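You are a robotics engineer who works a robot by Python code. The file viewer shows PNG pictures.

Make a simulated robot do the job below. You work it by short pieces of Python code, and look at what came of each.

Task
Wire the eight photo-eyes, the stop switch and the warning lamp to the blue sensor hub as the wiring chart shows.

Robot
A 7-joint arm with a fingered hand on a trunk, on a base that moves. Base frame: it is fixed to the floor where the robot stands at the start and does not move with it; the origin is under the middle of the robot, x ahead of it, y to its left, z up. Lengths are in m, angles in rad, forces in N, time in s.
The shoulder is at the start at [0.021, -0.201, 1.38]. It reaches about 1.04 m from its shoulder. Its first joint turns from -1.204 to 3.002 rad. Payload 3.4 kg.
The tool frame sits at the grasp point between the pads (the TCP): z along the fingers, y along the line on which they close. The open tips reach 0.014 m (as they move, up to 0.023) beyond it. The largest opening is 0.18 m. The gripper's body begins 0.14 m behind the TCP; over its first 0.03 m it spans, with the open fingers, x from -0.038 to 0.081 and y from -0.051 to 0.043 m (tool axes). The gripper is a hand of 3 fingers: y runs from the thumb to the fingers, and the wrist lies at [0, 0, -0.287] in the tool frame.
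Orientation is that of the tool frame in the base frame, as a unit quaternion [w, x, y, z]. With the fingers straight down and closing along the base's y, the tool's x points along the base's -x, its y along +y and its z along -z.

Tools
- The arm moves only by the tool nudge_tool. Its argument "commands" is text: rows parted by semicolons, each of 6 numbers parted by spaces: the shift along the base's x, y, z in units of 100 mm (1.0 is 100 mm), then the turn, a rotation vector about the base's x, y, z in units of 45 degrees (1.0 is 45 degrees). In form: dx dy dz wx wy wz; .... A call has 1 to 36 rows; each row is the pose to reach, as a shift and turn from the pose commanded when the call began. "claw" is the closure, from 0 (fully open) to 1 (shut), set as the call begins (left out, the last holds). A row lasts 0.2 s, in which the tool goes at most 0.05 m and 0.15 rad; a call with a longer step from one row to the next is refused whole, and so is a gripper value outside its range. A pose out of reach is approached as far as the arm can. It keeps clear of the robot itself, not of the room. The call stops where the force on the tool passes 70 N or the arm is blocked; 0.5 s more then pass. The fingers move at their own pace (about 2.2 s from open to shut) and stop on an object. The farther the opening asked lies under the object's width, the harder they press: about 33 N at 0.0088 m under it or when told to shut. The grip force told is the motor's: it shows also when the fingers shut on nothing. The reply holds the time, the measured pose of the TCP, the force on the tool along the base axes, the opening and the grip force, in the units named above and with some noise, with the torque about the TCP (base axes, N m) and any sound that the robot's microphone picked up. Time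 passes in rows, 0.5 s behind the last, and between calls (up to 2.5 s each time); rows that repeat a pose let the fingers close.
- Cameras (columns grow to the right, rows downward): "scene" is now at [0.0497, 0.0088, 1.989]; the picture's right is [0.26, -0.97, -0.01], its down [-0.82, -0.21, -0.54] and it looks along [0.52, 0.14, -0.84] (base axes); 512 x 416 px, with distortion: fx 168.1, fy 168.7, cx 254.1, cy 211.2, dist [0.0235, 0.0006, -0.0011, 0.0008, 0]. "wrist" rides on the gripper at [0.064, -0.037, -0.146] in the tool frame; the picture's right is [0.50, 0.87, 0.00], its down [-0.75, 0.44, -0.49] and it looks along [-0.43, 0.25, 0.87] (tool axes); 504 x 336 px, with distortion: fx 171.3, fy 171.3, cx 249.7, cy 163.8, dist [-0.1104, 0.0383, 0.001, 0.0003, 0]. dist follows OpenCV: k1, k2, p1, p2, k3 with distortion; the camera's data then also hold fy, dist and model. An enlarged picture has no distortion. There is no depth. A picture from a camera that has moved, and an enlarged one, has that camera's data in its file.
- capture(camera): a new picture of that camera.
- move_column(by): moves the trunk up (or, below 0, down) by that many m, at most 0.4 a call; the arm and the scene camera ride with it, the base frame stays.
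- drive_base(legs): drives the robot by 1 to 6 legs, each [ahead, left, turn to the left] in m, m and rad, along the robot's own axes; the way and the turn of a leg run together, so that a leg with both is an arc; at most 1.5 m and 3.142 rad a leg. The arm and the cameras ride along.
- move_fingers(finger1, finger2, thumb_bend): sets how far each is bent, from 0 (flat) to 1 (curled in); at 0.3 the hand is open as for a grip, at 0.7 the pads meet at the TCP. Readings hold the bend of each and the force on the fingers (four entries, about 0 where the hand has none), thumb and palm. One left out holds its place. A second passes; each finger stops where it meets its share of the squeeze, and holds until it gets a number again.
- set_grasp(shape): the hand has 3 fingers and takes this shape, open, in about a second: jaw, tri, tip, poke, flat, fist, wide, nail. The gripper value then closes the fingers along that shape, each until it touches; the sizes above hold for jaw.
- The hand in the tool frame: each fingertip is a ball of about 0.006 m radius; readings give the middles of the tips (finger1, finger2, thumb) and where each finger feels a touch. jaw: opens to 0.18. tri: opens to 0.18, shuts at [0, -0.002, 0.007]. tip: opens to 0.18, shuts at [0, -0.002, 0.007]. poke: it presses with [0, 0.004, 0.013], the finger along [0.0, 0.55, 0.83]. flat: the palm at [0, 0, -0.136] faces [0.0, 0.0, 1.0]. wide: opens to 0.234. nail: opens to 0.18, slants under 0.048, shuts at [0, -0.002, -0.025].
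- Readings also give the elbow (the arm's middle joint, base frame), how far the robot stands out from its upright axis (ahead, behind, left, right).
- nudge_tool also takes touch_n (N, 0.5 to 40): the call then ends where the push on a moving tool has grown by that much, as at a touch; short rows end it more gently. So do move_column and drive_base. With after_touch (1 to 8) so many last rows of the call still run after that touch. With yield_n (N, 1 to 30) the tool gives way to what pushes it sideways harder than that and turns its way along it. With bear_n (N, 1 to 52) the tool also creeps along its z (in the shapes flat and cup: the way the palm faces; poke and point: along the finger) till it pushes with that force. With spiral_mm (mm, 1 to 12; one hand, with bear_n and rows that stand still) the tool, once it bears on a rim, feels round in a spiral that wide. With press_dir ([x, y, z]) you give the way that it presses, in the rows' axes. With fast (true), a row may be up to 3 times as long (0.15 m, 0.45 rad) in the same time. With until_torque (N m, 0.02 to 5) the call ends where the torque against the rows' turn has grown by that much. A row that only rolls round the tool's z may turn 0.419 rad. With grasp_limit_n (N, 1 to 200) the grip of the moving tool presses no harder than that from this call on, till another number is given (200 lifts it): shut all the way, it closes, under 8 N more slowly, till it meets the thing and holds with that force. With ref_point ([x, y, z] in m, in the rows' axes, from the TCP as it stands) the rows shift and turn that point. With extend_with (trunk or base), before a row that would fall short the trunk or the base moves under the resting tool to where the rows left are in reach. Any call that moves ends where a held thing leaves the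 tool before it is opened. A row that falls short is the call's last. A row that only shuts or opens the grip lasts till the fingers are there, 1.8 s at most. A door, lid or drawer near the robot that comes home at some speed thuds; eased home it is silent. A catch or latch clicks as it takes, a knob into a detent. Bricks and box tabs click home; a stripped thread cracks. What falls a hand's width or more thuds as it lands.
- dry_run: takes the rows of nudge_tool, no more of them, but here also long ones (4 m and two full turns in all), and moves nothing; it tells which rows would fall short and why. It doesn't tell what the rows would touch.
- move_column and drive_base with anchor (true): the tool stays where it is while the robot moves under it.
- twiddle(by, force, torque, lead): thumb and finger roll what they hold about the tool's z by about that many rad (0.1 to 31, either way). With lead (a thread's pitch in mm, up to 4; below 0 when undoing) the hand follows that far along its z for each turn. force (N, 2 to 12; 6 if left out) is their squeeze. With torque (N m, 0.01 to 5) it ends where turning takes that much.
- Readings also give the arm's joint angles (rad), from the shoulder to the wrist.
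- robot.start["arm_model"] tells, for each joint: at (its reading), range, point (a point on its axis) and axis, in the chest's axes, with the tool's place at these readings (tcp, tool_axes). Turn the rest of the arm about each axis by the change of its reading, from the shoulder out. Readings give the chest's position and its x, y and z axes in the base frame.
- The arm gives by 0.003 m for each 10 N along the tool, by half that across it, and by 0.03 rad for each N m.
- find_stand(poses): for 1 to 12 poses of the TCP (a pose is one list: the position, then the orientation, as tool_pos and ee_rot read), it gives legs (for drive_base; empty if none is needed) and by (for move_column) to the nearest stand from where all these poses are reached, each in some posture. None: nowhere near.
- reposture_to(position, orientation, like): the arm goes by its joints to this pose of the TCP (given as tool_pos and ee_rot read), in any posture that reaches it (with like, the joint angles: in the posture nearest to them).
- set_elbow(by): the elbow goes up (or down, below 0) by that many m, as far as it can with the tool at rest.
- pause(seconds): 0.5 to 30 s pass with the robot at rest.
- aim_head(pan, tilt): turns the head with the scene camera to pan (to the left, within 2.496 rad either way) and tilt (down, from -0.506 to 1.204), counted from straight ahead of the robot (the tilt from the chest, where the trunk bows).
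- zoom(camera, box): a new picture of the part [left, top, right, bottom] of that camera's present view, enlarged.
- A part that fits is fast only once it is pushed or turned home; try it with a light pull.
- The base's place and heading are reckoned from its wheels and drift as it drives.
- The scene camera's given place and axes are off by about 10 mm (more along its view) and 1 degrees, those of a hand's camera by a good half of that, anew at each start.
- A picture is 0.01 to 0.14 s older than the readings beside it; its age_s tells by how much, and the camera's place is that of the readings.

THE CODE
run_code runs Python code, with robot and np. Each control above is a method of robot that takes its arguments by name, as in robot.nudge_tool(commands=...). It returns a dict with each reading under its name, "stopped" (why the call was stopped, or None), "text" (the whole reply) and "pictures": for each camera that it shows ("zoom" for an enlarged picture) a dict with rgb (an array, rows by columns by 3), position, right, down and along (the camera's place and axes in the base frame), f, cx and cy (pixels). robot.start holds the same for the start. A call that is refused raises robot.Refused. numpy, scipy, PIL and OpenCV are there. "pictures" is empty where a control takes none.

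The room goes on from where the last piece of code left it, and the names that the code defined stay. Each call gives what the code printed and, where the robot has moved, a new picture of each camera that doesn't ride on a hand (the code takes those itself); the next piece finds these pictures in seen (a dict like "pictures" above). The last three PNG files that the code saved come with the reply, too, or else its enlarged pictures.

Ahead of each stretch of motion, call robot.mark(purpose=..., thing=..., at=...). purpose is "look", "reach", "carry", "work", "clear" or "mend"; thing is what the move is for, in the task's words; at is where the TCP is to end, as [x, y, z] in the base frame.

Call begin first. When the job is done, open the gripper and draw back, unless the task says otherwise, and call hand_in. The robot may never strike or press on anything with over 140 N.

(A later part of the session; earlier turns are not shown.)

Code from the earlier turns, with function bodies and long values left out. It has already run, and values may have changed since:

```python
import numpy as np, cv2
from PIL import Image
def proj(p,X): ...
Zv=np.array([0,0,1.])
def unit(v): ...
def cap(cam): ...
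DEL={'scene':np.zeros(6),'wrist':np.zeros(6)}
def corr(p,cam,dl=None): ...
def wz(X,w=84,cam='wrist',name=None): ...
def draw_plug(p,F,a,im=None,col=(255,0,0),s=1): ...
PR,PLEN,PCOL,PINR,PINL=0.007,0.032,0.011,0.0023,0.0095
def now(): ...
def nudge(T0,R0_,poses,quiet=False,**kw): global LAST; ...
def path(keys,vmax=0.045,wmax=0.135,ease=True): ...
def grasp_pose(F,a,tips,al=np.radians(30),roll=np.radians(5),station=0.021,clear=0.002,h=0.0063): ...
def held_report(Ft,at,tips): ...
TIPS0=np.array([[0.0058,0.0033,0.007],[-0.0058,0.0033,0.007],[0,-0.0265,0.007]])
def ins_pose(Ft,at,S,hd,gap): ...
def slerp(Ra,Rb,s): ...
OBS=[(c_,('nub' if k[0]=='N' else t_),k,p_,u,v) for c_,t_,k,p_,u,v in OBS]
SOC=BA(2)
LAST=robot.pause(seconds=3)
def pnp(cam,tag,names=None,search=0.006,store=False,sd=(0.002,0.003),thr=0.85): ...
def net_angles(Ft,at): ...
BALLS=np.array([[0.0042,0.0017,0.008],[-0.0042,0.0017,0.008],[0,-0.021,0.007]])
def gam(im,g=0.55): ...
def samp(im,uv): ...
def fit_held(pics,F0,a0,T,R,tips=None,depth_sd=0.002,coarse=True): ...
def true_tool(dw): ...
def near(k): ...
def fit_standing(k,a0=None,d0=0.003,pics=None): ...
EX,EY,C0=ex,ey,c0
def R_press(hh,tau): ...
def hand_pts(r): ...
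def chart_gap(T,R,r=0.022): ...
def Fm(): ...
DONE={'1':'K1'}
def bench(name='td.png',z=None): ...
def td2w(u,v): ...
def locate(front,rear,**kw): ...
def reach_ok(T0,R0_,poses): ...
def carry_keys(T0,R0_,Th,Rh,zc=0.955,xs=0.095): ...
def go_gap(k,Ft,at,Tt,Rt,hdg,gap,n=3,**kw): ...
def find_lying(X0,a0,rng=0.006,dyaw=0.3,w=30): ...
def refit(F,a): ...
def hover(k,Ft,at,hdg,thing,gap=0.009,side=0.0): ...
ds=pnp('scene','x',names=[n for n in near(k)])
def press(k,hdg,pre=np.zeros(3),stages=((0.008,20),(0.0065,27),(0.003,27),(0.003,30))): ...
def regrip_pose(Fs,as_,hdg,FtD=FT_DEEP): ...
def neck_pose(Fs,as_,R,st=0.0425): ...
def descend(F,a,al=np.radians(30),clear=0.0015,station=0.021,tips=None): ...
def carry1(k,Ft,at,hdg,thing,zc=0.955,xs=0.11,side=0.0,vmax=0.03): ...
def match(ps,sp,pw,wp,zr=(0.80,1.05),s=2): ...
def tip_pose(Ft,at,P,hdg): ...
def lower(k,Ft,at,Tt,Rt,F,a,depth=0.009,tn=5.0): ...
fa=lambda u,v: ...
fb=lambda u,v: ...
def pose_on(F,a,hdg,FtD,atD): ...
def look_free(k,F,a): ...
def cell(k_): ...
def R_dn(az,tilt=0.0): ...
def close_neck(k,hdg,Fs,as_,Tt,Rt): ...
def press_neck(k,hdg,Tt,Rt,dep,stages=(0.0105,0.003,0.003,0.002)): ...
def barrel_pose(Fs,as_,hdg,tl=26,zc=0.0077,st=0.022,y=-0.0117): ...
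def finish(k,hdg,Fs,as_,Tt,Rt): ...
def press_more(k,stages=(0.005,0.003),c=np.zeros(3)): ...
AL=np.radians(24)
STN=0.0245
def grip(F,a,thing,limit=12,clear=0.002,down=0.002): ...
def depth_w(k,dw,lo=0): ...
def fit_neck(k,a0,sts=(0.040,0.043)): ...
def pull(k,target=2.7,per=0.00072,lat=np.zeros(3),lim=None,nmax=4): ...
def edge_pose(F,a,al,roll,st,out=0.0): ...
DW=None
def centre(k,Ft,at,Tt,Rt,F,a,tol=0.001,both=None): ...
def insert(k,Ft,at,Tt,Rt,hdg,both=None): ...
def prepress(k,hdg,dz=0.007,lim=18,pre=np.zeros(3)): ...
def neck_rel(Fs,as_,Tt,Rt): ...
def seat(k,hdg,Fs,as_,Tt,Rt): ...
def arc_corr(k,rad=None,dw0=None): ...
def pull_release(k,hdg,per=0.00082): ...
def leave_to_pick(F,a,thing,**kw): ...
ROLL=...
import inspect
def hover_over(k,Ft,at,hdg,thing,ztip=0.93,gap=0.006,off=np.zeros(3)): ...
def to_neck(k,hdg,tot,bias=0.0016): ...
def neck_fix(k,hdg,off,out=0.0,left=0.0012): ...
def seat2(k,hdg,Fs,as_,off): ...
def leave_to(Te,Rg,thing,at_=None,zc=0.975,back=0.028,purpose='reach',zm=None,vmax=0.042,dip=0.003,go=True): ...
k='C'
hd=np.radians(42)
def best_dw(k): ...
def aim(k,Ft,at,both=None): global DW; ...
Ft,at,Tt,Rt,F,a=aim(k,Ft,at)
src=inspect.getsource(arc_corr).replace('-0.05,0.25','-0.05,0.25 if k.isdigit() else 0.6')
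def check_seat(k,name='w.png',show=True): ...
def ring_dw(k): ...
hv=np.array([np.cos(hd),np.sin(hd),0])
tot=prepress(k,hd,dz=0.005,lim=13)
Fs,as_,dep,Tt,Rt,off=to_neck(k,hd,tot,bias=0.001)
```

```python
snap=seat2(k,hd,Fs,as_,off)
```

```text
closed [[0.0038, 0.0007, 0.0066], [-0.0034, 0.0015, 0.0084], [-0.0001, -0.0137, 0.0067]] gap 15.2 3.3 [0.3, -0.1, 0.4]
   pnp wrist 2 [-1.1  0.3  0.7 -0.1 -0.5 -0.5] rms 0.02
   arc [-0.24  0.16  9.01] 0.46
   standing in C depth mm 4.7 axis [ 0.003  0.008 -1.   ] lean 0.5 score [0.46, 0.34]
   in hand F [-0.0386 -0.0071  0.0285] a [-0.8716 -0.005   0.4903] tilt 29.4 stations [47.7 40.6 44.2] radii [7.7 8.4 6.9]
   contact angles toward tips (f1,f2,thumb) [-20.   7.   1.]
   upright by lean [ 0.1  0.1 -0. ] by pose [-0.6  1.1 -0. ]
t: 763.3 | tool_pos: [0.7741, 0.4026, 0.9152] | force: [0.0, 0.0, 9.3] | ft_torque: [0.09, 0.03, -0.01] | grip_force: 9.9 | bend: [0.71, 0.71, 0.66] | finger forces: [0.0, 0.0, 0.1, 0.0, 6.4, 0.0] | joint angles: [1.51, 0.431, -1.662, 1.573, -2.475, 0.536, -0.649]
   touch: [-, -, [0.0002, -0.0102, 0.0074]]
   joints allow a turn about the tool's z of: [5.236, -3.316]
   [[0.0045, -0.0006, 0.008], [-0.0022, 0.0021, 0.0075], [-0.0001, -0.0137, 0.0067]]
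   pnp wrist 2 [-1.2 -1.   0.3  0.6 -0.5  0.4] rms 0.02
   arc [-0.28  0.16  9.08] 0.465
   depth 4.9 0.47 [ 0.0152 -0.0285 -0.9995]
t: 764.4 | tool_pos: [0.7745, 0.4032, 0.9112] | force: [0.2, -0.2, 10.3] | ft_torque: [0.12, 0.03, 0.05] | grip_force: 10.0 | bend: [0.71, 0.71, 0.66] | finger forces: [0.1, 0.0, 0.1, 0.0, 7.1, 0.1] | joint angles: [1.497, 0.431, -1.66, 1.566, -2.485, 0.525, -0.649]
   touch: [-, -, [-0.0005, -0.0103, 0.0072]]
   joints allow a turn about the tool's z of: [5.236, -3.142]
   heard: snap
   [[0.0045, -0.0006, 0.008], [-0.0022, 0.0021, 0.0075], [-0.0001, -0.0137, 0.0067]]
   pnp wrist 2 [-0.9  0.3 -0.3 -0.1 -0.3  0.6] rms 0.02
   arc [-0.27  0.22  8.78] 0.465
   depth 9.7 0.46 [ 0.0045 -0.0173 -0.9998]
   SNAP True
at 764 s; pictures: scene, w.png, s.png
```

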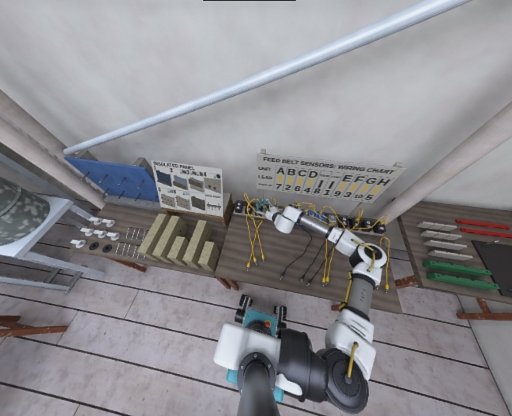

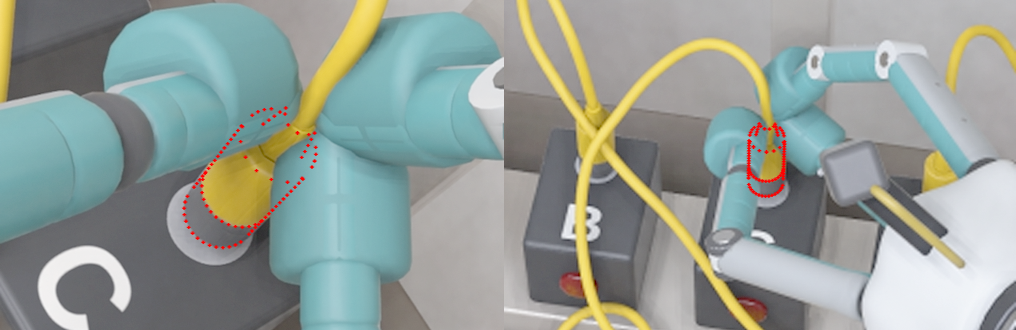

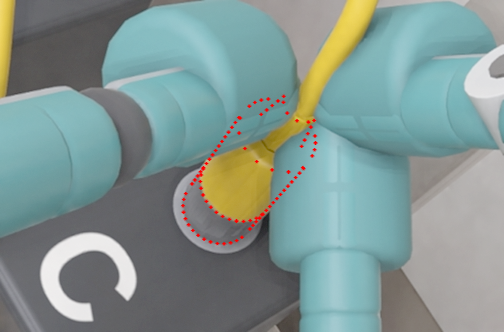

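```python
r=pull_release(k,hd); print(r)
if r[1]>9: DONE['C']='L2'
out=bench()
z=corr(wz([0.60,0.42,0.81],80,'scene'),'scene',ds); Image.fromarray(z['rgb']).resize((1024,832),Image.LANCZOS).save('s.png')
```

```text
pull [-0.1 -0.2 -0.7] [-0.1, -0.2, -0.7] [0.7749, 0.4029, 0.912] 3.7 None
   pull [ 0.16  0.21 -0.71] [-0.6, 0.6, -0.8] [0.7745, 0.404, 0.9159] 0.6 None
t: 768.9 | tool_pos: [0.7731, 0.4033, 0.9151] | force: [0.4, -0.7, -0.1] | mean force: [-0.11, 0.06, 0.12] | ft_torque: [0.02, 0.0, -0.02] | grip_force: 0.5 | bend: [0.7, 0.7, 0.61] | finger forces: [0.0, 0.2, 0.0, 0.0, 0.0, 0.0] | joint angles: [1.513, 0.433, -1.658, 1.581, -2.466, 0.548, -0.654]
   tips [[0.0056, 0.003, 0.0081], [-0.0056, 0.003, 0.0076], [0.0002, -0.0258, 0.0071]] gap 0.0153
   pnp wrist 2 [-1.5 -0.6 -0.1  0.4 -0.5  1.3] rms 0.04
   arc [-0.29  0.19  8.74] 0.46
   depth 10.1 0.58 [ 0.0192 -0.0165 -0.9997]
(np.float64(-0.71), np.float64(10.126710226460606))
at 769 s; pictures: scene, w.png, td.png, s.png
```

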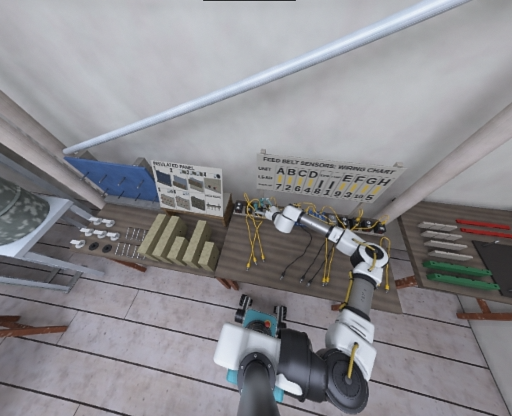

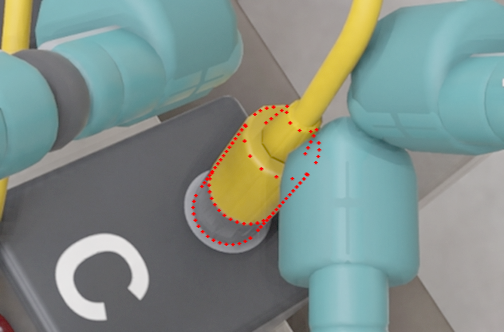

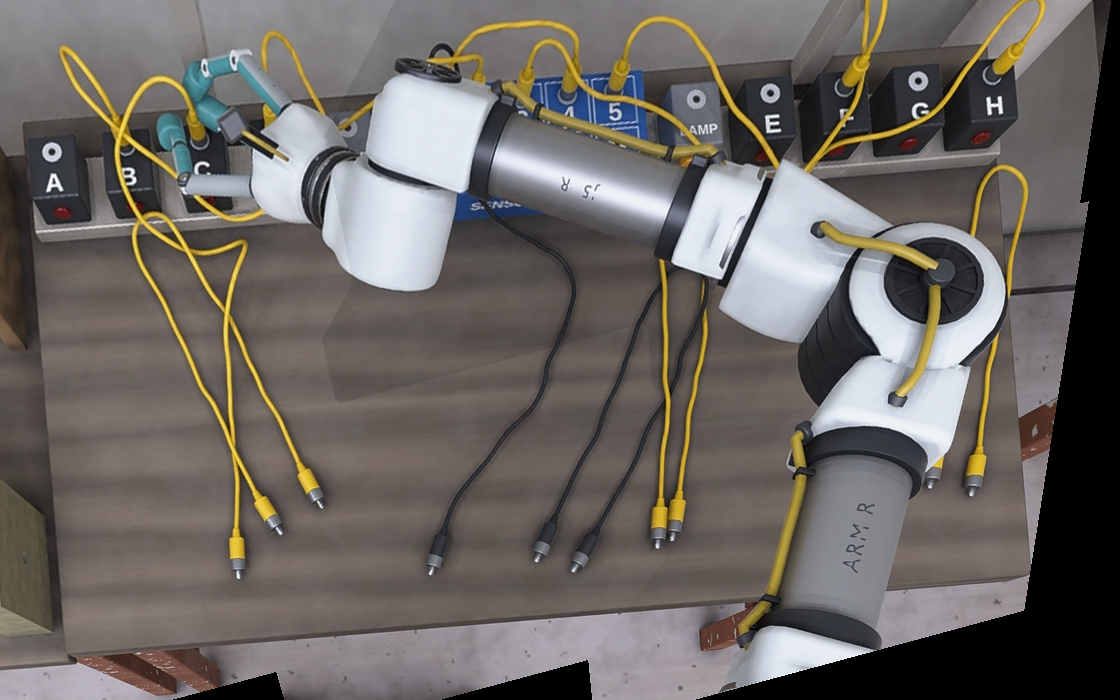

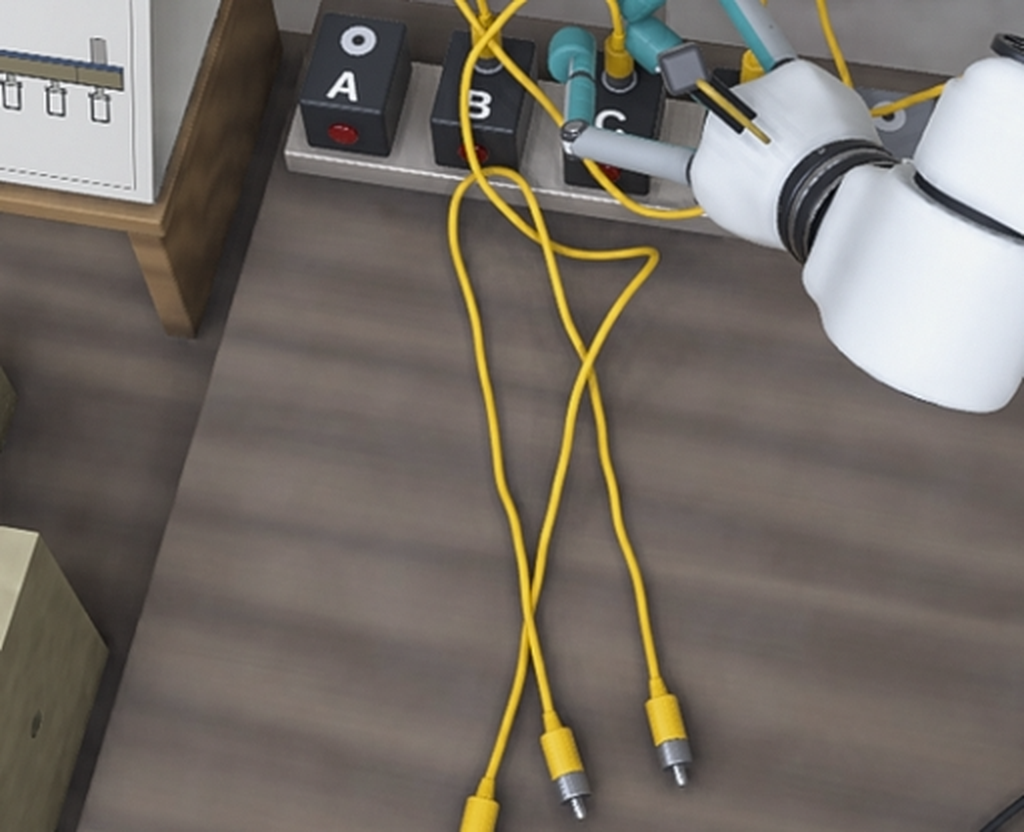

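```python
Fp,ap=locate((276,524),(261,498))
thing='plug of the lead for photo-eye A'
Tg,Rg=grasp_pose(Fp,ap,TIPS0,al=AL,roll=ROLL,clear=0.002,h=0.006,station=STN)
poses=leave_to(Tg+Zv*0.025,Rg,thing,Tg,go=False,zc=0.96,dip=0.0)
T0,R0_=now()
for hdd in (35,42,48,55):
    Th,Rh=ins_pose(Ft,at,SOC['A'],np.radians(hdd),0.01); keys=carry_keys(Tg,Rg,Th,Rh,0.965,0.11)
    print(hdd,reach_ok(T0,R0_,poses+[(Tg,Rg)]+keys+[(Th,Rh),(Th-Zv*0.03,Rh)]))
```

```text
scene fit [0.423  0.3427 0.8078] [-0.8417 -0.54    0.    ] 0.6
chart gap 53 rows 17
35 True
42 True
48 True
55 True
at 769 s; pictures: scene, s.png
```

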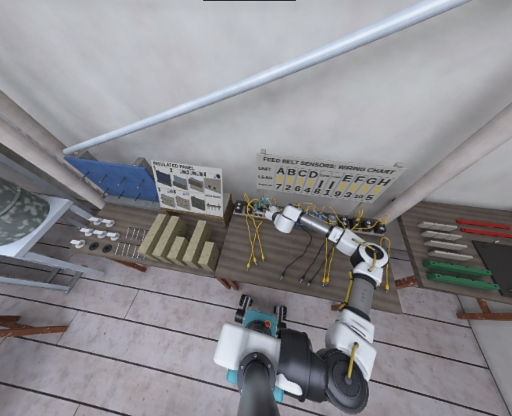

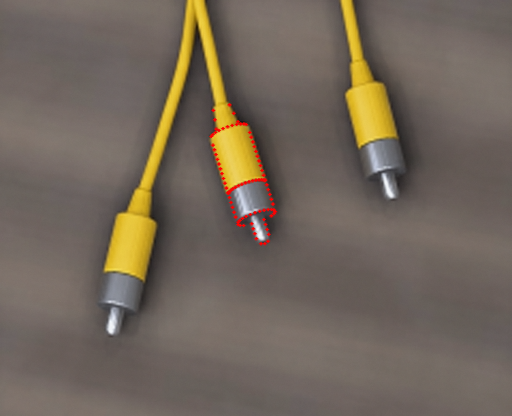

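```python
Tg,Rg=leave_to_pick(Fp,ap,thing,zc=0.96,dip=0.0)
F2,a2,s=refit(Fp,ap); print(LAST['fingertips'])
z=corr(wz([0.72,0.42,0.86],70,'scene'),'scene',ds); Image.fromarray(z['rgb']).save('s.png')
if s>0.5: Ft,at=grip(F2,a2,thing)
```

```text
chart gap 53 rows 17
t: 772.7 | tool_pos: [0.4511, 0.3472, 0.8424] | force: [0.3, -0.2, 1.2] | ft_torque: [0.0, 0.0, -0.02] | grip_force: 0.0 | bend: [0.7, 0.7, 0.61] | finger forces: [0.0, 0.0, 0.1, 0.0, 0.0, 0.0] | joint angles: [1.616, -0.028, -1.852, 1.309, -1.299, 1.663, -0.805]
   joints allow a turn about the tool's z of: [4.189, -2.094]
hover fit [0.4228 0.3423 0.8078] [-0.8431 -0.5378  0.    ] 0.66 shift [-0.2 -0.4  0. ]
[[0.0056, 0.003, 0.0081], [-0.0056, 0.003, 0.0076], [0.0002, -0.0258, 0.0071]]
wrist fit [0.4228 0.3423 0.8078] [-0.8428 -0.5383  0.    ] 0.66 shift [ 0. -0.  0.]
stopped: stopped in row 8: the force on the tool changed by as much as was asked; the commanded pose now lies on the row's line, as far along as the tool got | t: 774.9 | tool_pos: [0.4515, 0.3483, 0.818] | force: [1.0, -0.1, 2.4] | ft_torque: [0.08, 0.04, -0.02] | grip_force: 1.0 | bend: [0.7, 0.7, 0.61] | finger forces: [0.0, 0.0, 0.0, 0.1, 2.7, 0.0] | joint angles: [1.581, -0.037, -1.873, 1.288, -1.325, 1.637, -0.813]
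   touch: [-, -, [0.0037, -0.0296, 0.0158]]
   joints allow a turn about the tool's z of: [4.014, -2.094]
   stopped in row 8: the force on the tool changed by as much as was asked; the commanded pose now lies on the row's line, as far along as the tool got
   off [-1.2  0.4  2.4]
t: 776.4 | tool_pos: [0.4505, 0.3497, 0.8152] | force: [0.3, 1.1, 1.4] | mean force: [-0.37, 0.27, 2.01] | ft_torque: [0.04, -0.02, 0.02] | grip_force: 8.6 | bend: [0.71, 0.71, 0.63] | finger forces: [0.1, 0.0, 0.0, 0.1, 9.6, 0.0] | joint angles: [1.578, -0.037, -1.873, 1.288, -1.326, 1.635, -0.815]
   touch: [-, -, [0.0003, -0.0171, 0.007]]
   joints allow a turn about the tool's z of: [4.014, -2.094]
   in hand F [-0.0216 -0.0104  0.0173] a [-0.9208 -0.0283  0.3891] tilt 22.9 stations [27.8 20.  23.6] radii [11.4 11.7 11.4]
   score 0.48
   contact angles toward tips (f1,f2,thumb) [-7.  9.  8.]
   tips [[0.0046, 0.0022, 0.0073], [-0.0041, 0.0026, 0.007], [0.001, -0.0212, 0.0054]]
at 776 s; pictures: scene, s.png, w.png
```

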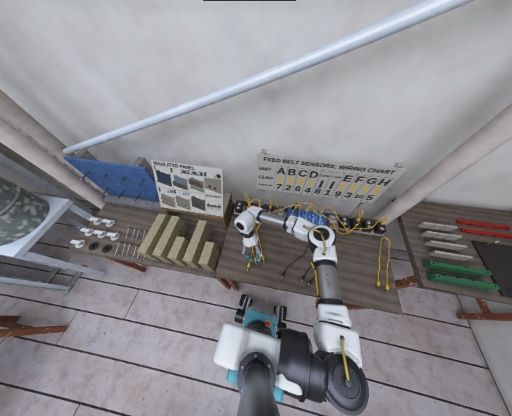

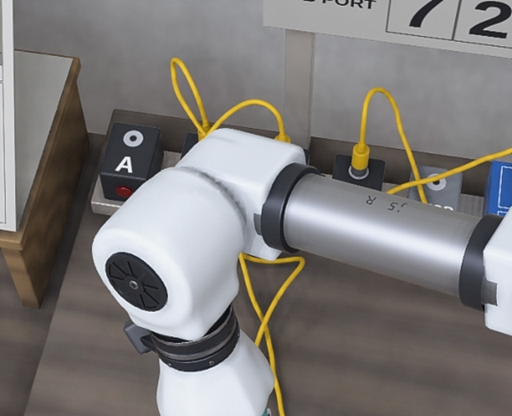

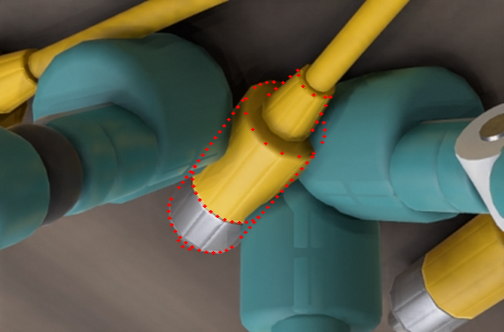

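```python
k='A'; thing='plug to photo-eye A'
T0,R0_=now()
for hdd in (25,30,35):
    Th,Rh=ins_pose(Ft,at,SOC[k],np.radians(hdd),0.01); keys=carry_keys(T0,R0_,Th+EY*0.02,Rh,0.96,0.11)
    poses=path([(T0,R0_)]+keys,vmax=0.04,wmax=0.13)
    print(hdd,reach_ok(T0,R0_,poses+[(Th,Rh),(Th-Zv*0.02,Rh)]))
hd=np.radians(36)
Ft,at=carry1(k,Ft,at,hd,thing,zc=0.955,xs=0.11,side=0.02)
dw=pnp('wrist','x',names=near(k))
pw=corr(cap('wrist'),'wrist',dw); Image.fromarray(gam(pw['rgb'],0.8)).resize((1008,672),Image.LANCZOS).save('a.png')
ps=corr(wz([0.68,0.49,0.86],70,'scene'),'scene',ds); Image.fromarray(ps['rgb']).resize((1024,832),Image.LANCZOS).save('s.png')
```

```text
25 True
30 True
35 True
t: 781.0 | tool_pos: [0.6487, 0.5512, 0.9548] | force: [0.6, 0.1, 0.1] | ft_torque: [0.01, 0.03, 0.0] | grip_force: 8.3 | bend: [0.71, 0.71, 0.63] | finger forces: [0.1, 0.1, 0.1, 0.0, 7.5, 0.0] | joint angles: [1.681, 0.021, -1.803, 1.784, -2.812, 1.082, 0.026]
   touch: [-, -, [0.0001, -0.0172, 0.0077]]
   joints allow a turn about the tool's z of: [3.142, -3.84]
   in hand F [-0.021  -0.0105  0.0187] a [-0.9149 -0.0345  0.4023] tilt 23.7 stations [27.8 20.1 23.5] radii [11.2 11.9 11.6]
   score 0.47
   contact angles toward tips (f1,f2,thumb) [-2. 15. 13.]
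   turned in hand by 0.9
   pnp wrist 0 [0. 0. 0. 0. 0. 0.] rms -1
at 781 s; pictures: scene, w.png, a.png, s.png
```

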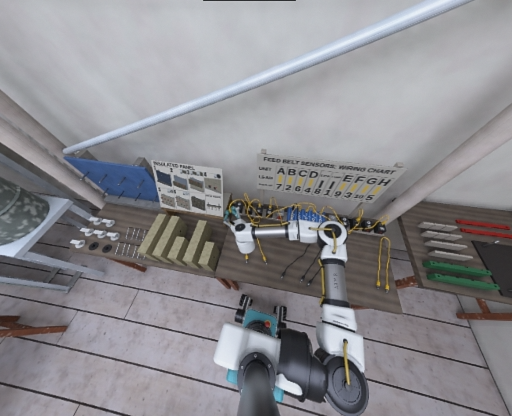

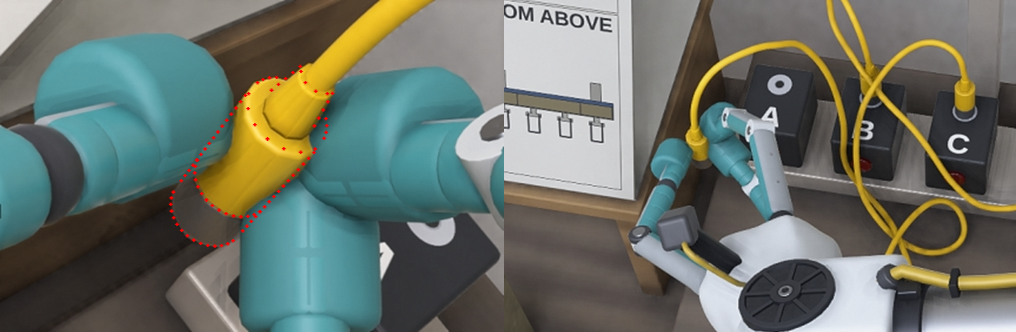

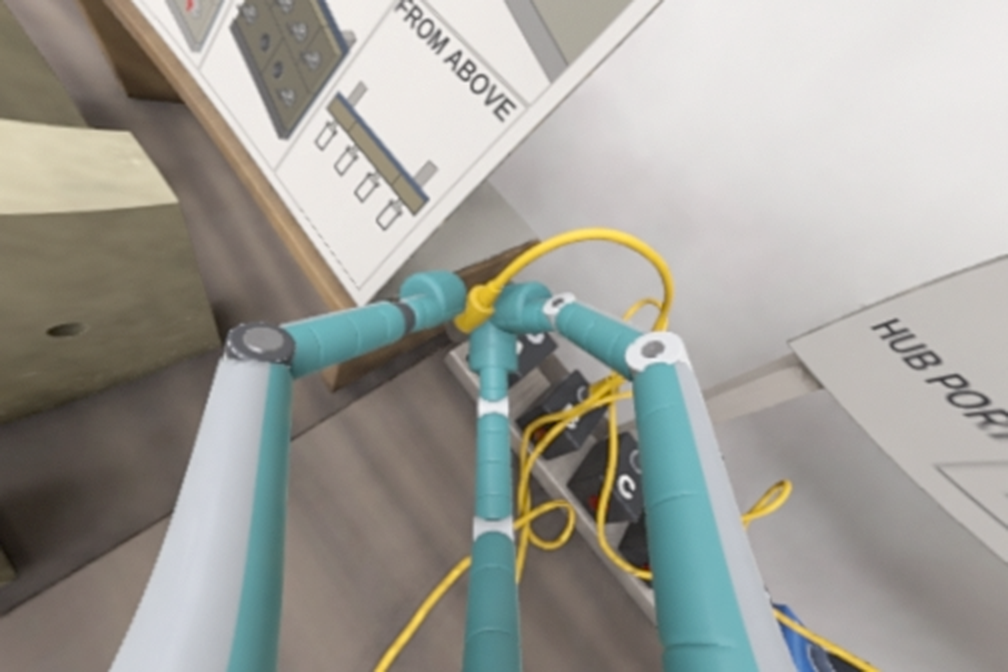

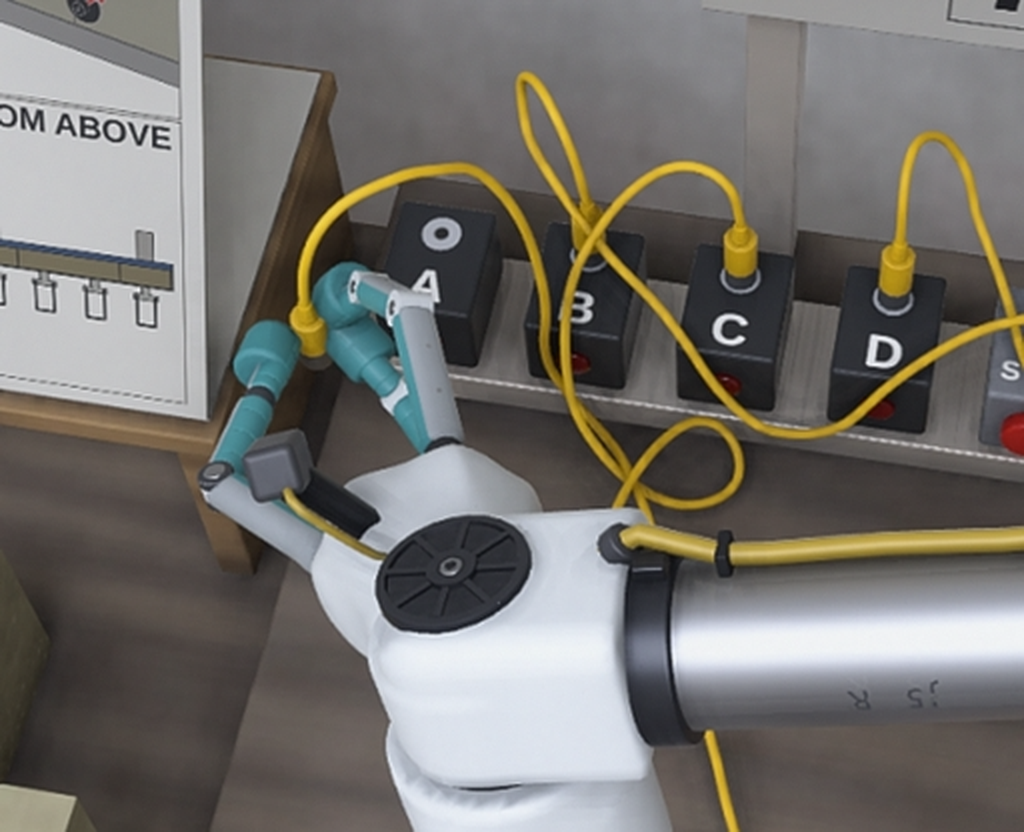

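```python
hd=np.radians(28)
Ft,at,Tt,Rt,F,a=hover(k,Ft,at,hd,thing,gap=0.006,side=0.004)
s1=wz(SOC[k]+Zv*0.03-EX*0.03-EY*0.03,50,'scene'); Image.fromarray(s1['rgb']).save('s.png')
```

```text
t: 783.4 | tool_pos: [0.7568, 0.5406, 0.9073] | force: [-0.3, 0.1, -0.3] | ft_torque: [0.01, 0.01, 0.03] | grip_force: 8.8 | bend: [0.71, 0.71, 0.63] | finger forces: [0.1, 0.0, 0.1, 0.1, 7.4, 0.1] | joint angles: [1.604, -0.045, -1.847, 1.435, -2.819, 0.944, 0.009]
   touch: [-, -, [-0.0002, -0.0175, 0.0073]]
   joints allow a turn about the tool's z of: [3.142, -3.665]
   pnp wrist 0 [0. 0. 0. 0. 0. 0.] rms -1
   arc [ 1.7  -0.42  8.87] 0.47
   wrist only: tip-hole [-1.5  2.   4.7] axis [ 0.046  0.004 -0.999] score 0.45
   in hand F [-0.0208 -0.0102  0.0194] a [-0.8965 -0.016   0.4428] tilt 26.3 stations [27.6 20.1 23.9] radii [11.5 11.9 11.4]
at 784 s; pictures: scene, w.png, s.png
```

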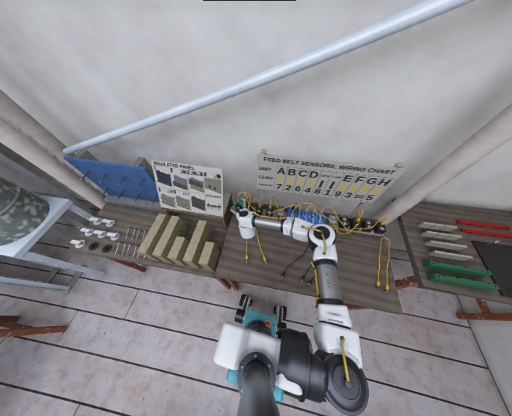

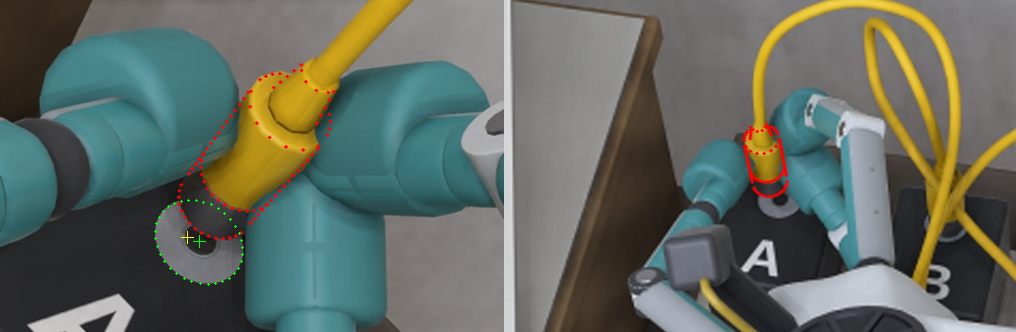

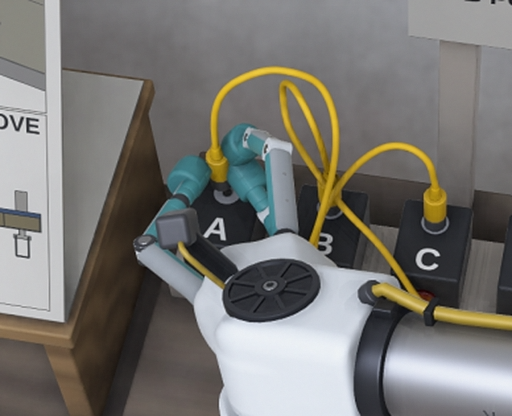

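```python
hv=np.array([np.cos(hd),np.sin(hd),0]); lv=np.array([-hv[1],hv[0],0])
Fs,as_,dep,Tt,Rt=insert(k,Ft,at,Tt,Rt,hd)
```

```text
pnp wrist 0 [0. 0. 0. 0. 0. 0.] rms -1
   arc [ 0.93 -0.08  9.22] 0.468
   wrist only: tip-hole [-0.2 -0.2  2.2] axis [-0.02  -0.007 -1.   ] score 0.45
   in hand F [-0.0209 -0.0101  0.0193] a [-0.9066 -0.0166  0.4217] tilt 24.9 stations [27.7 20.1 23.9] radii [11.3 11.9 11.6]
   contact angles toward tips (f1,f2,thumb) [-2. 16. 14.]
stopped: stopped in row 4: the force on the tool changed by as much as was asked; the commanded pose now lies on the row's line, as far along as the tool got | t: 785.9 | tool_pos: [0.7598, 0.5376, 0.8983] | force: [-0.6, 0.6, 0.8] | ft_torque: [0.02, 0.02, -0.03] | grip_force: 11.4 | bend: [0.71, 0.71, 0.63] | finger forces: [0.0, 0.1, 0.0, 0.1, 10.8, 0.1] | joint angles: [1.599, -0.045, -1.841, 1.398, -2.765, 0.911, -0.019]
   touch: [-, -, [0.0, -0.0172, 0.0072]]
   joints allow a turn about the tool's z of: [3.316, -3.665]
   stopped in row 4: the force on the tool changed by as much as was asked; the commanded pose now lies on the row's line, as far along as the tool got
   pnp wrist 0 [0. 0. 0. 0. 0. 0.] rms -1
   arc [ 1.73 -0.8   9.47] 0.471
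   standing in A depth mm 4.3 axis [-0.076 -0.021 -0.997] lean 4.5 score [0.41, 0.36]
   in hand F [-0.0213 -0.0106  0.0191] a [-0.9288 -0.0302  0.3693] tilt 21.7 stations [28.8 21.5 24.4] radii [12.  11.1 10.9]
   contact angles toward tips (f1,f2,thumb) [ 4. 19. 19.]
at 786 s; pictures: scene, w.png
```

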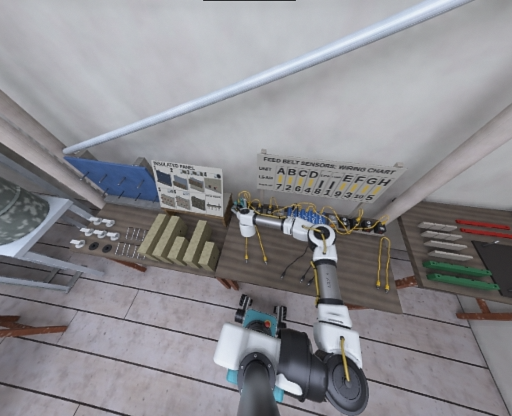

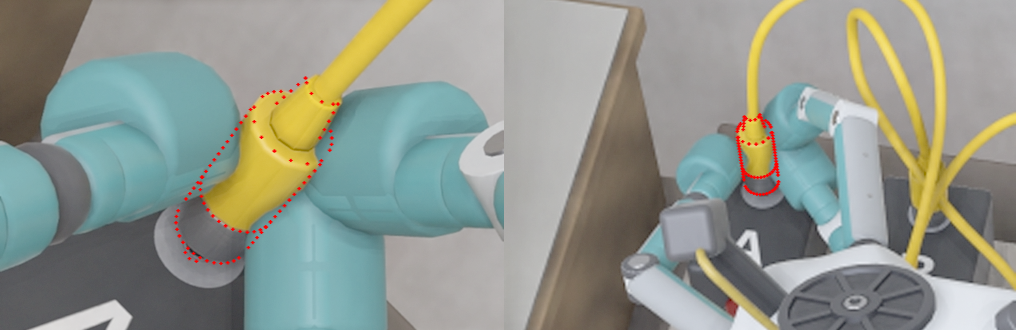

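```python
tot=prepress(k,hd,dz=0.0065,lim=13,pre=-hv*0.0006)
Fs,as_,dep,Tt,Rt=check_seat(k)
```

```text
t: 787.3 | tool_pos: [0.759, 0.5387, 0.895] | force: [-1.0, -0.1, 7.5] | ft_torque: [0.09, 0.01, 0.0] | grip_force: 12.7 | bend: [0.7, 0.71, 0.63] | finger forces: [0.1, 0.1, 0.0, 0.1, 12.0, 0.0] | joint angles: [1.588, -0.044, -1.841, 1.4, -2.78, 0.915, -0.009]
   touch: [-, -, [0.0003, -0.0171, 0.0074]]
   joints allow a turn about the tool's z of: [3.316, -3.665]
   pnp wrist 0 [0. 0. 0. 0. 0. 0.] rms -1
   arc [1.13 0.2  9.38] 0.406
   standing in A depth mm 5.9 axis [-0.03   0.004 -1.   ] lean 1.7 score [0.38, 0.37]
   in hand F [-0.0194 -0.0102  0.0196] a [-0.9109 -0.0314  0.4114] tilt 24.3 stations [27.4 22.  23. ] radii [11.8 11.6 11.3]
   contact angles toward tips (f1,f2,thumb) [ 4. 21. 19.]
at 788 s; pictures: scene, w.png
```

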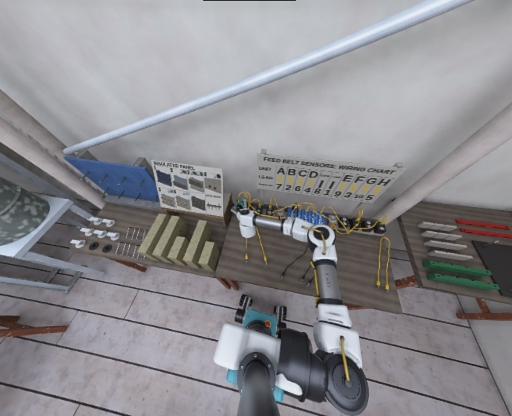

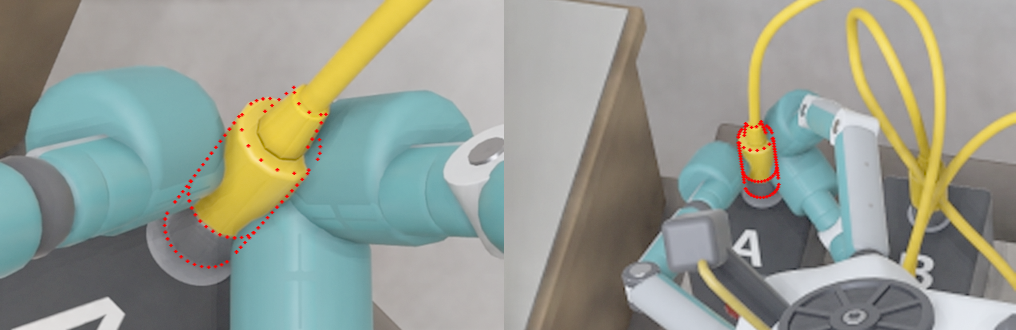

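```python
Fs,as_,dep,Tt,Rt,off=to_neck(k,hd,tot,bias=0.0008); print(LAST['stopped'])
```

```text
t: 789.7 | tool_pos: [0.7613, 0.5384, 0.898] | force: [-0.7, 0.3, 0.1] | mean force: [-0.02, 0.07, -0.49] | ft_torque: [0.02, 0.01, 0.0] | grip_force: 0.1 | bend: [0.7, 0.7, 0.61] | finger forces: [0.0, 0.0, 0.0, 0.0, 0.1, 0.0] | joint angles: [1.597, -0.044, -1.84, 1.401, -2.766, 0.916, -0.019]
   tips [[0.0062, 0.0026, 0.0076], [-0.0055, 0.0034, 0.007], [0.0005, -0.0272, 0.0079]] gap 0.0157
   pnp wrist 0 [0. 0. 0. 0. 0. 0.] rms -1
   arc [ 3.53 -0.42  8.34] 0.457
   standing in A depth mm 4.4 axis [-0.023 -0.031 -0.999] lean 2.2 score [0.6, 0.6]
   in hand F [-0.0213 -0.0108  0.02  ] a [-0.9141  0.0028  0.4054] tilt 23.9 stations [30.1 19.7 24.9] radii [13.5 15.3 16.5]
   contact angles toward tips (f1,f2,thumb) [ 3. 18. 21.]
   pnp wrist 0 [0. 0. 0. 0. 0. 0.] rms -1
   arc [ 1.84 -0.56  8.89] 0.467
   standing in A depth mm 4.7 axis [ 0.001 -0.069 -0.998] lean 4.0 score [0.59, 0.51]
   in hand F [-0.039  -0.0059  0.0255] a [-0.885   0.0632  0.4613] tilt 27.5 stations [47.8 37.6 44.5] radii [12.6 11.7 18.7]
   contact angles toward tips (f1,f2,thumb) [-23.  -3.  -6.]
   free fit [-0.0384 -0.006   0.0247] [-0.8804  0.064   0.47  ] 0.6 neck offset tool [ 0.1 -3.  -2.8] world [-3.5  1.5  1.4]
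   neck outward -2.1 left 2.9 up 1.1
None
at 791 s; pictures: scene, w.png
```

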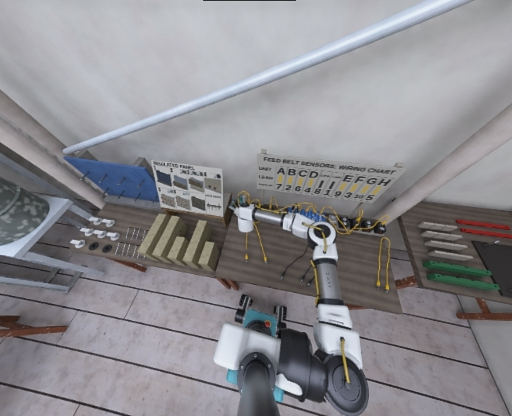

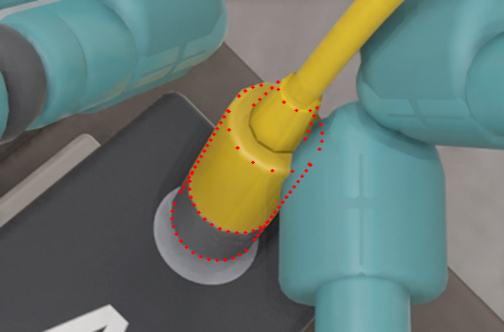

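```python
Fs,as_,dep,Tt,Rt,off=neck_fix(k,hd,off,out=0.0,left=0.0022)
if abs(off@hv)<0.0014: snap=seat2(k,hd,Fs,as_,off)
```

```text
pnp wrist 0 [0. 0. 0. 0. 0. 0.] rms -1
   arc [0.03 0.26 8.95] 0.464
   standing in A depth mm 4.8 axis [ 0.021 -0.075 -0.997] lean 4.4 score [0.58, 0.5]
   in hand F [-0.0387 -0.0049  0.0272] a [-0.8814  0.0774  0.466 ] tilt 27.8 stations [48.1 38.  45.2] radii [11.8 11.5 18.9]
   contact angles toward tips (f1,f2,thumb) [-17.   5.   0.]
   free fit [-0.0381 -0.0051  0.0265] [-0.8768  0.0759  0.4749] 0.59 neck offset tool [ 0.1 -2.5 -1.2] world [-2.   1.8  0.7]
   neck outward -0.7 left 2.5 up 0.4
   closed [[0.0048, 0.0, 0.0071], [-0.0033, 0.002, 0.0083], [0.0002, -0.0137, 0.0072]] gap 15.7 3.6 [0.1, -0.1, 0.9]
   pnp wrist 0 [0. 0. 0. 0. 0. 0.] rms -1
   arc [0.09 0.12 9.17] 0.469
   standing in A depth mm 4.7 axis [ 0.024 -0.048 -0.999] lean 3.1 score [0.47, 0.42]
   in hand F [-0.0387 -0.0047  0.0272] a [-0.8755  0.0554  0.4801] tilt 28.7 stations [47.4 39.7 44.1] radii [8.1 9.  6.6]
   contact angles toward tips (f1,f2,thumb) [-23.   2.  -2.]
   upright by lean [ 1.  -2.9 -0. ] by pose [-0.2 -1.5 -0. ]
t: 795.0 | tool_pos: [0.7605, 0.542, 0.9146] | force: [-0.2, 0.4, 11.4] | ft_torque: [0.13, -0.08, 0.01] | grip_force: 9.8 | bend: [0.71, 0.71, 0.66] | finger forces: [0.0, 0.0, 0.0, 0.0, 7.5, 0.1] | joint angles: [1.632, -0.044, -1.815, 1.377, -2.651, 0.894, -0.086]
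   touch: [-, -, [-0.0014, -0.0091, 0.0067]]
   joints allow a turn about the tool's z of: [3.491, -3.491]
   [[0.0048, 0.0, 0.0071], [-0.0021, 0.0016, 0.0074], [0.0004, -0.0132, 0.0068]]
   pnp wrist 0 [0. 0. 0. 0. 0. 0.] rms -1
   arc [-0.14 -0.54  8.84] 0.461
   depth 6.1 0.46 [ 0.0152  0.0319 -0.9994]
t: 795.7 | tool_pos: [0.7609, 0.5428, 0.9102] | force: [-0.1, 1.9, 11.8] | ft_torque: [0.14, -0.06, 0.01] | grip_force: 10.4 | bend: [0.71, 0.71, 0.66] | finger forces: [0.0, 0.1, 0.1, 0.0, 7.8, 0.0] | joint angles: [1.623, -0.049, -1.817, 1.367, -2.66, 0.888, -0.084]
   touch: [-, -, [-0.0012, -0.0093, 0.0073]]
   joints allow a turn about the tool's z of: [3.491, -3.491]
   heard: snap
   [[0.0048, 0.0, 0.0071], [-0.0018, 0.0022, 0.0072], [0.0004, -0.0132, 0.0068]]
   pnp wrist 0 [0. 0. 0. 0. 0. 0.] rms -1
   arc [ 1.73 -0.46  8.87] 0.466
   depth 9.9 0.47 [ 0.0099 -0.0125 -0.9999]
   SNAP True
at 796 s; pictures: scene, w.png, s.png
```

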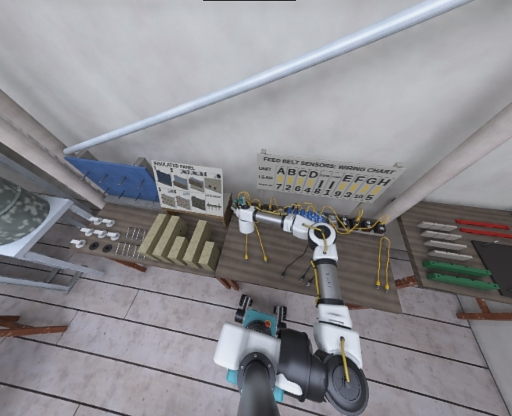

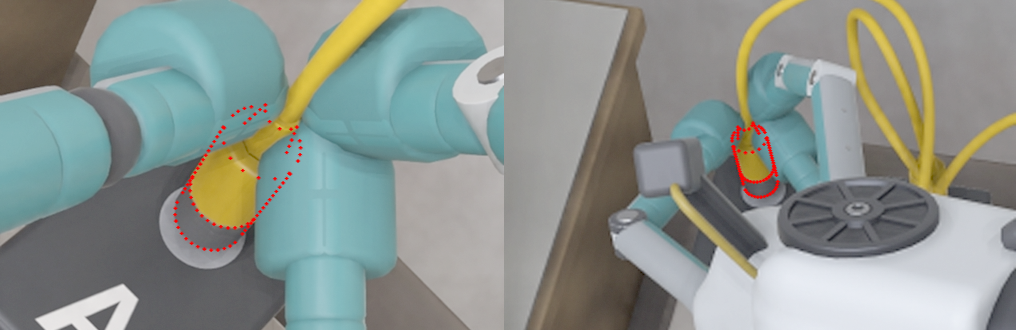

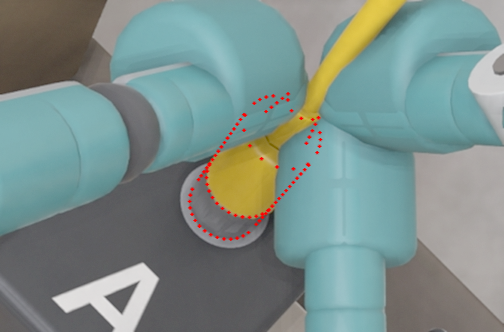

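```python
r=pull_release(k,hd); print(r)
if r[1]>9: DONE['A']='L3'
out=bench()
pw=corr(cap('wrist'),'wrist'); Image.fromarray(gam(pw['rgb'],0.8)).resize((1008,672),Image.LANCZOS).save('a.png')
```

```text
pull [ 0.1 -0.4 -1.6] [0.1, -0.4, -1.6] [0.7607, 0.5436, 0.9146] 2.1 None
   pull [ 0.1  -0.12 -0.12] [-0.2, 0.6, 2.5] [0.7599, 0.5428, 0.9178] 0.0 None
t: 801.6 | tool_pos: [0.7602, 0.5437, 0.9166] | force: [0.1, -0.1, 0.0] | mean force: [0.21, 0.14, 0.41] | ft_torque: [-0.05, -0.02, -0.01] | grip_force: 0.1 | bend: [0.7, 0.7, 0.61] | finger forces: [0.0, 0.0, 0.1, 0.0, 0.1, 0.1] | joint angles: [1.637, -0.051, -1.812, 1.374, -2.637, 0.899, -0.101]
   tips [[0.0059, 0.0037, 0.0069], [-0.0054, 0.0027, 0.0067], [-0.0001, -0.0274, 0.0078]] gap 0.0147
   pnp wrist 0 [0. 0. 0. 0. 0. 0.] rms -1
   arc [ 2.44 -0.55  8.75] 0.461
   depth 10.3 0.61 [ 0.0405 -0.0121 -0.9991]
(np.float64(-0.12), np.float64(10.323347284282676))
at 802 s; pictures: scene, w.png, td.png, a.png
```

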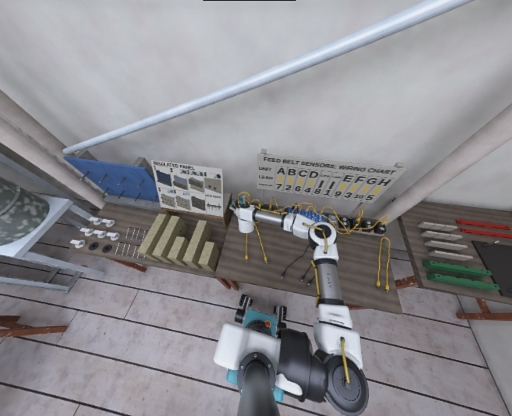

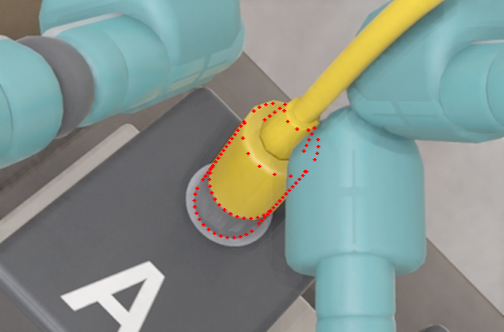

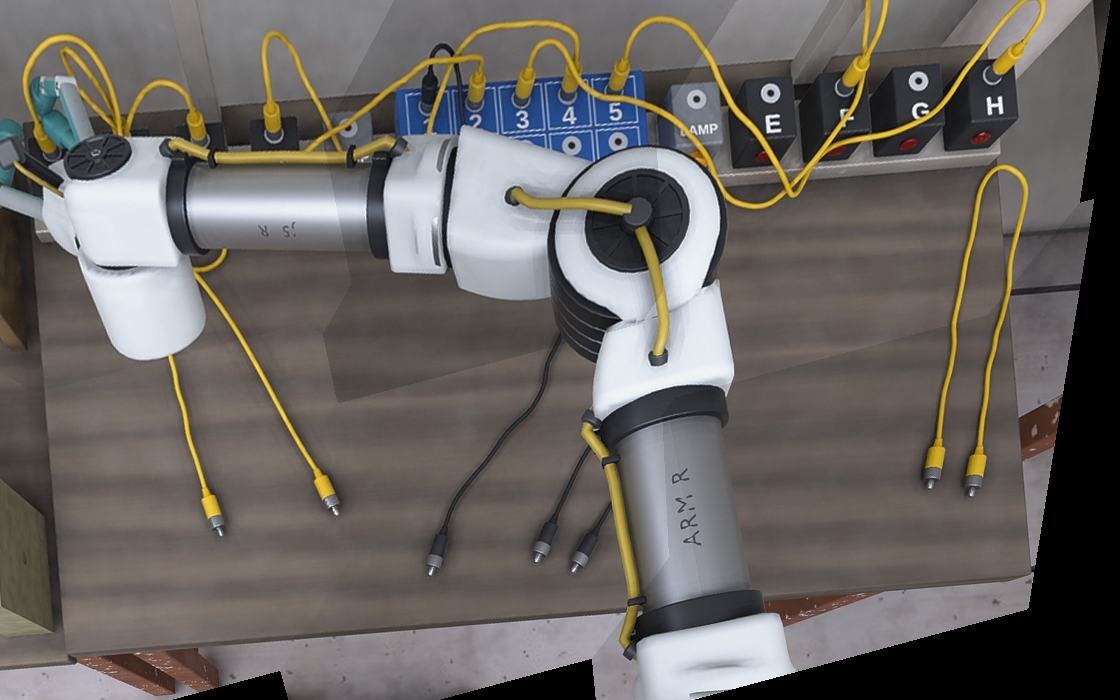

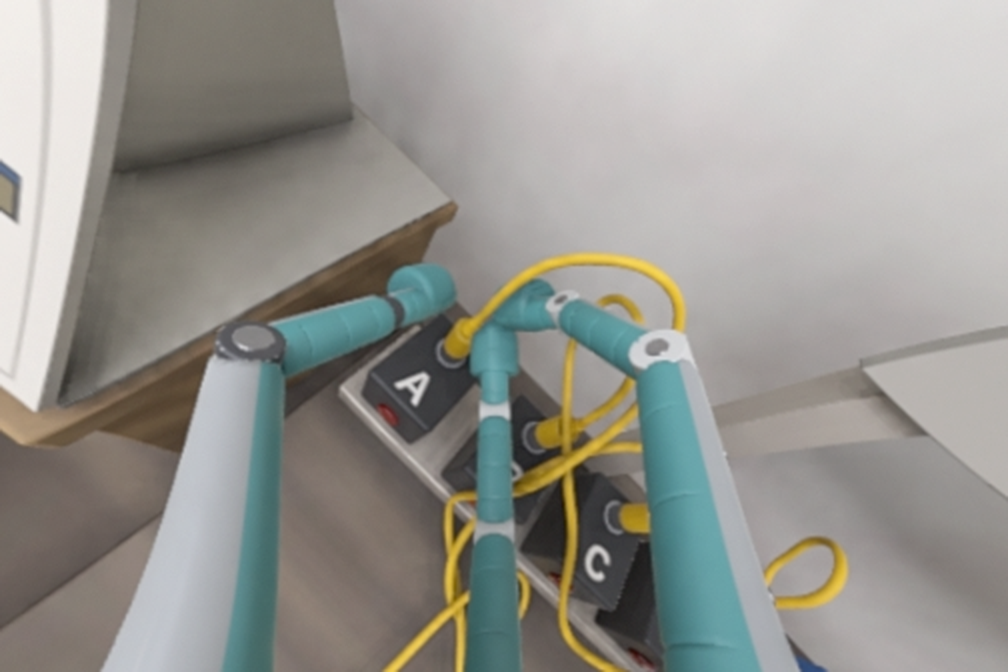

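```python
src=inspect.getsource(pull_release).replace('>-1.8','>-1.2'); exec(src)
Fp,ap=locate((218,526),(208,494))
thing='free plug of the C lead'
Tg,Rg=grasp_pose(Fp,ap,TIPS0,al=AL,roll=ROLL,clear=0.002,h=0.006,station=STN); Te=Tg+Zv*0.025
T0,R0_=now(); b1=T0-hv*0.013-lv*0.002-Zv*0.002; b2=b1-EX*0.022+Zv*0.004
m1=b2+[-0.06,0.0,0.03]; m2=b2+(Te-b2)*0.75; m2[2]=0.91
poses=[(T0+(b1-T0)*0.4,R0_),(b1,R0_),(b2,R0_)]+path([(b2,R0_),(m1,slerp(R0_,Rg,0.1)),(m2,slerp(R0_,Rg,0.75)),(Te,Rg)],vmax=0.042)
if reach_ok(T0,R0_,poses):
    robot.mark(purpose='reach',thing=thing,at=Tg.tolist()); nudge(T0,R0_,poses)
    F2,a2,s=refit(Fp,ap); print(LAST['fingertips'])
    z=corr(wz([0.66,0.44,0.84],80,'scene'),'scene',ds); Image.fromarray(z['rgb']).resize((1024,832),Image.LANCZOS).save('s.png')
    pw=corr(cap('wrist'),'wrist'); Image.fromarray(gam(pw['rgb'],0.8)).resize((1008,672),Image.LANCZOS).save('a.png')
```

```text
scene fit [0.4222 0.4009 0.8078] [-0.9406 -0.3394  0.    ] 0.6
t: 805.4 | tool_pos: [0.4483, 0.4005, 0.84] | force: [0.9, 0.2, 0.3] | ft_torque: [0.0, 0.0, -0.03] | grip_force: 0.1 | bend: [0.7, 0.7, 0.61] | finger forces: [0.1, 0.0, 0.0, 0.0, 0.0, 0.0] | joint angles: [1.497, -0.098, -1.712, 1.162, -1.368, 1.724, -0.623]
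   joints allow a turn about the tool's z of: [3.665, -2.269]
hover fit [0.4222 0.401  0.8078] [-0.9399 -0.3414  0.    ] 0.68 shift [-0.1  0.1  0. ]
[[0.0059, 0.0037, 0.0069], [-0.0054, 0.0027, 0.0067], [-0.0001, -0.0274, 0.0078]]
at 805 s; pictures: scene, w.png, s.png, a.png
```

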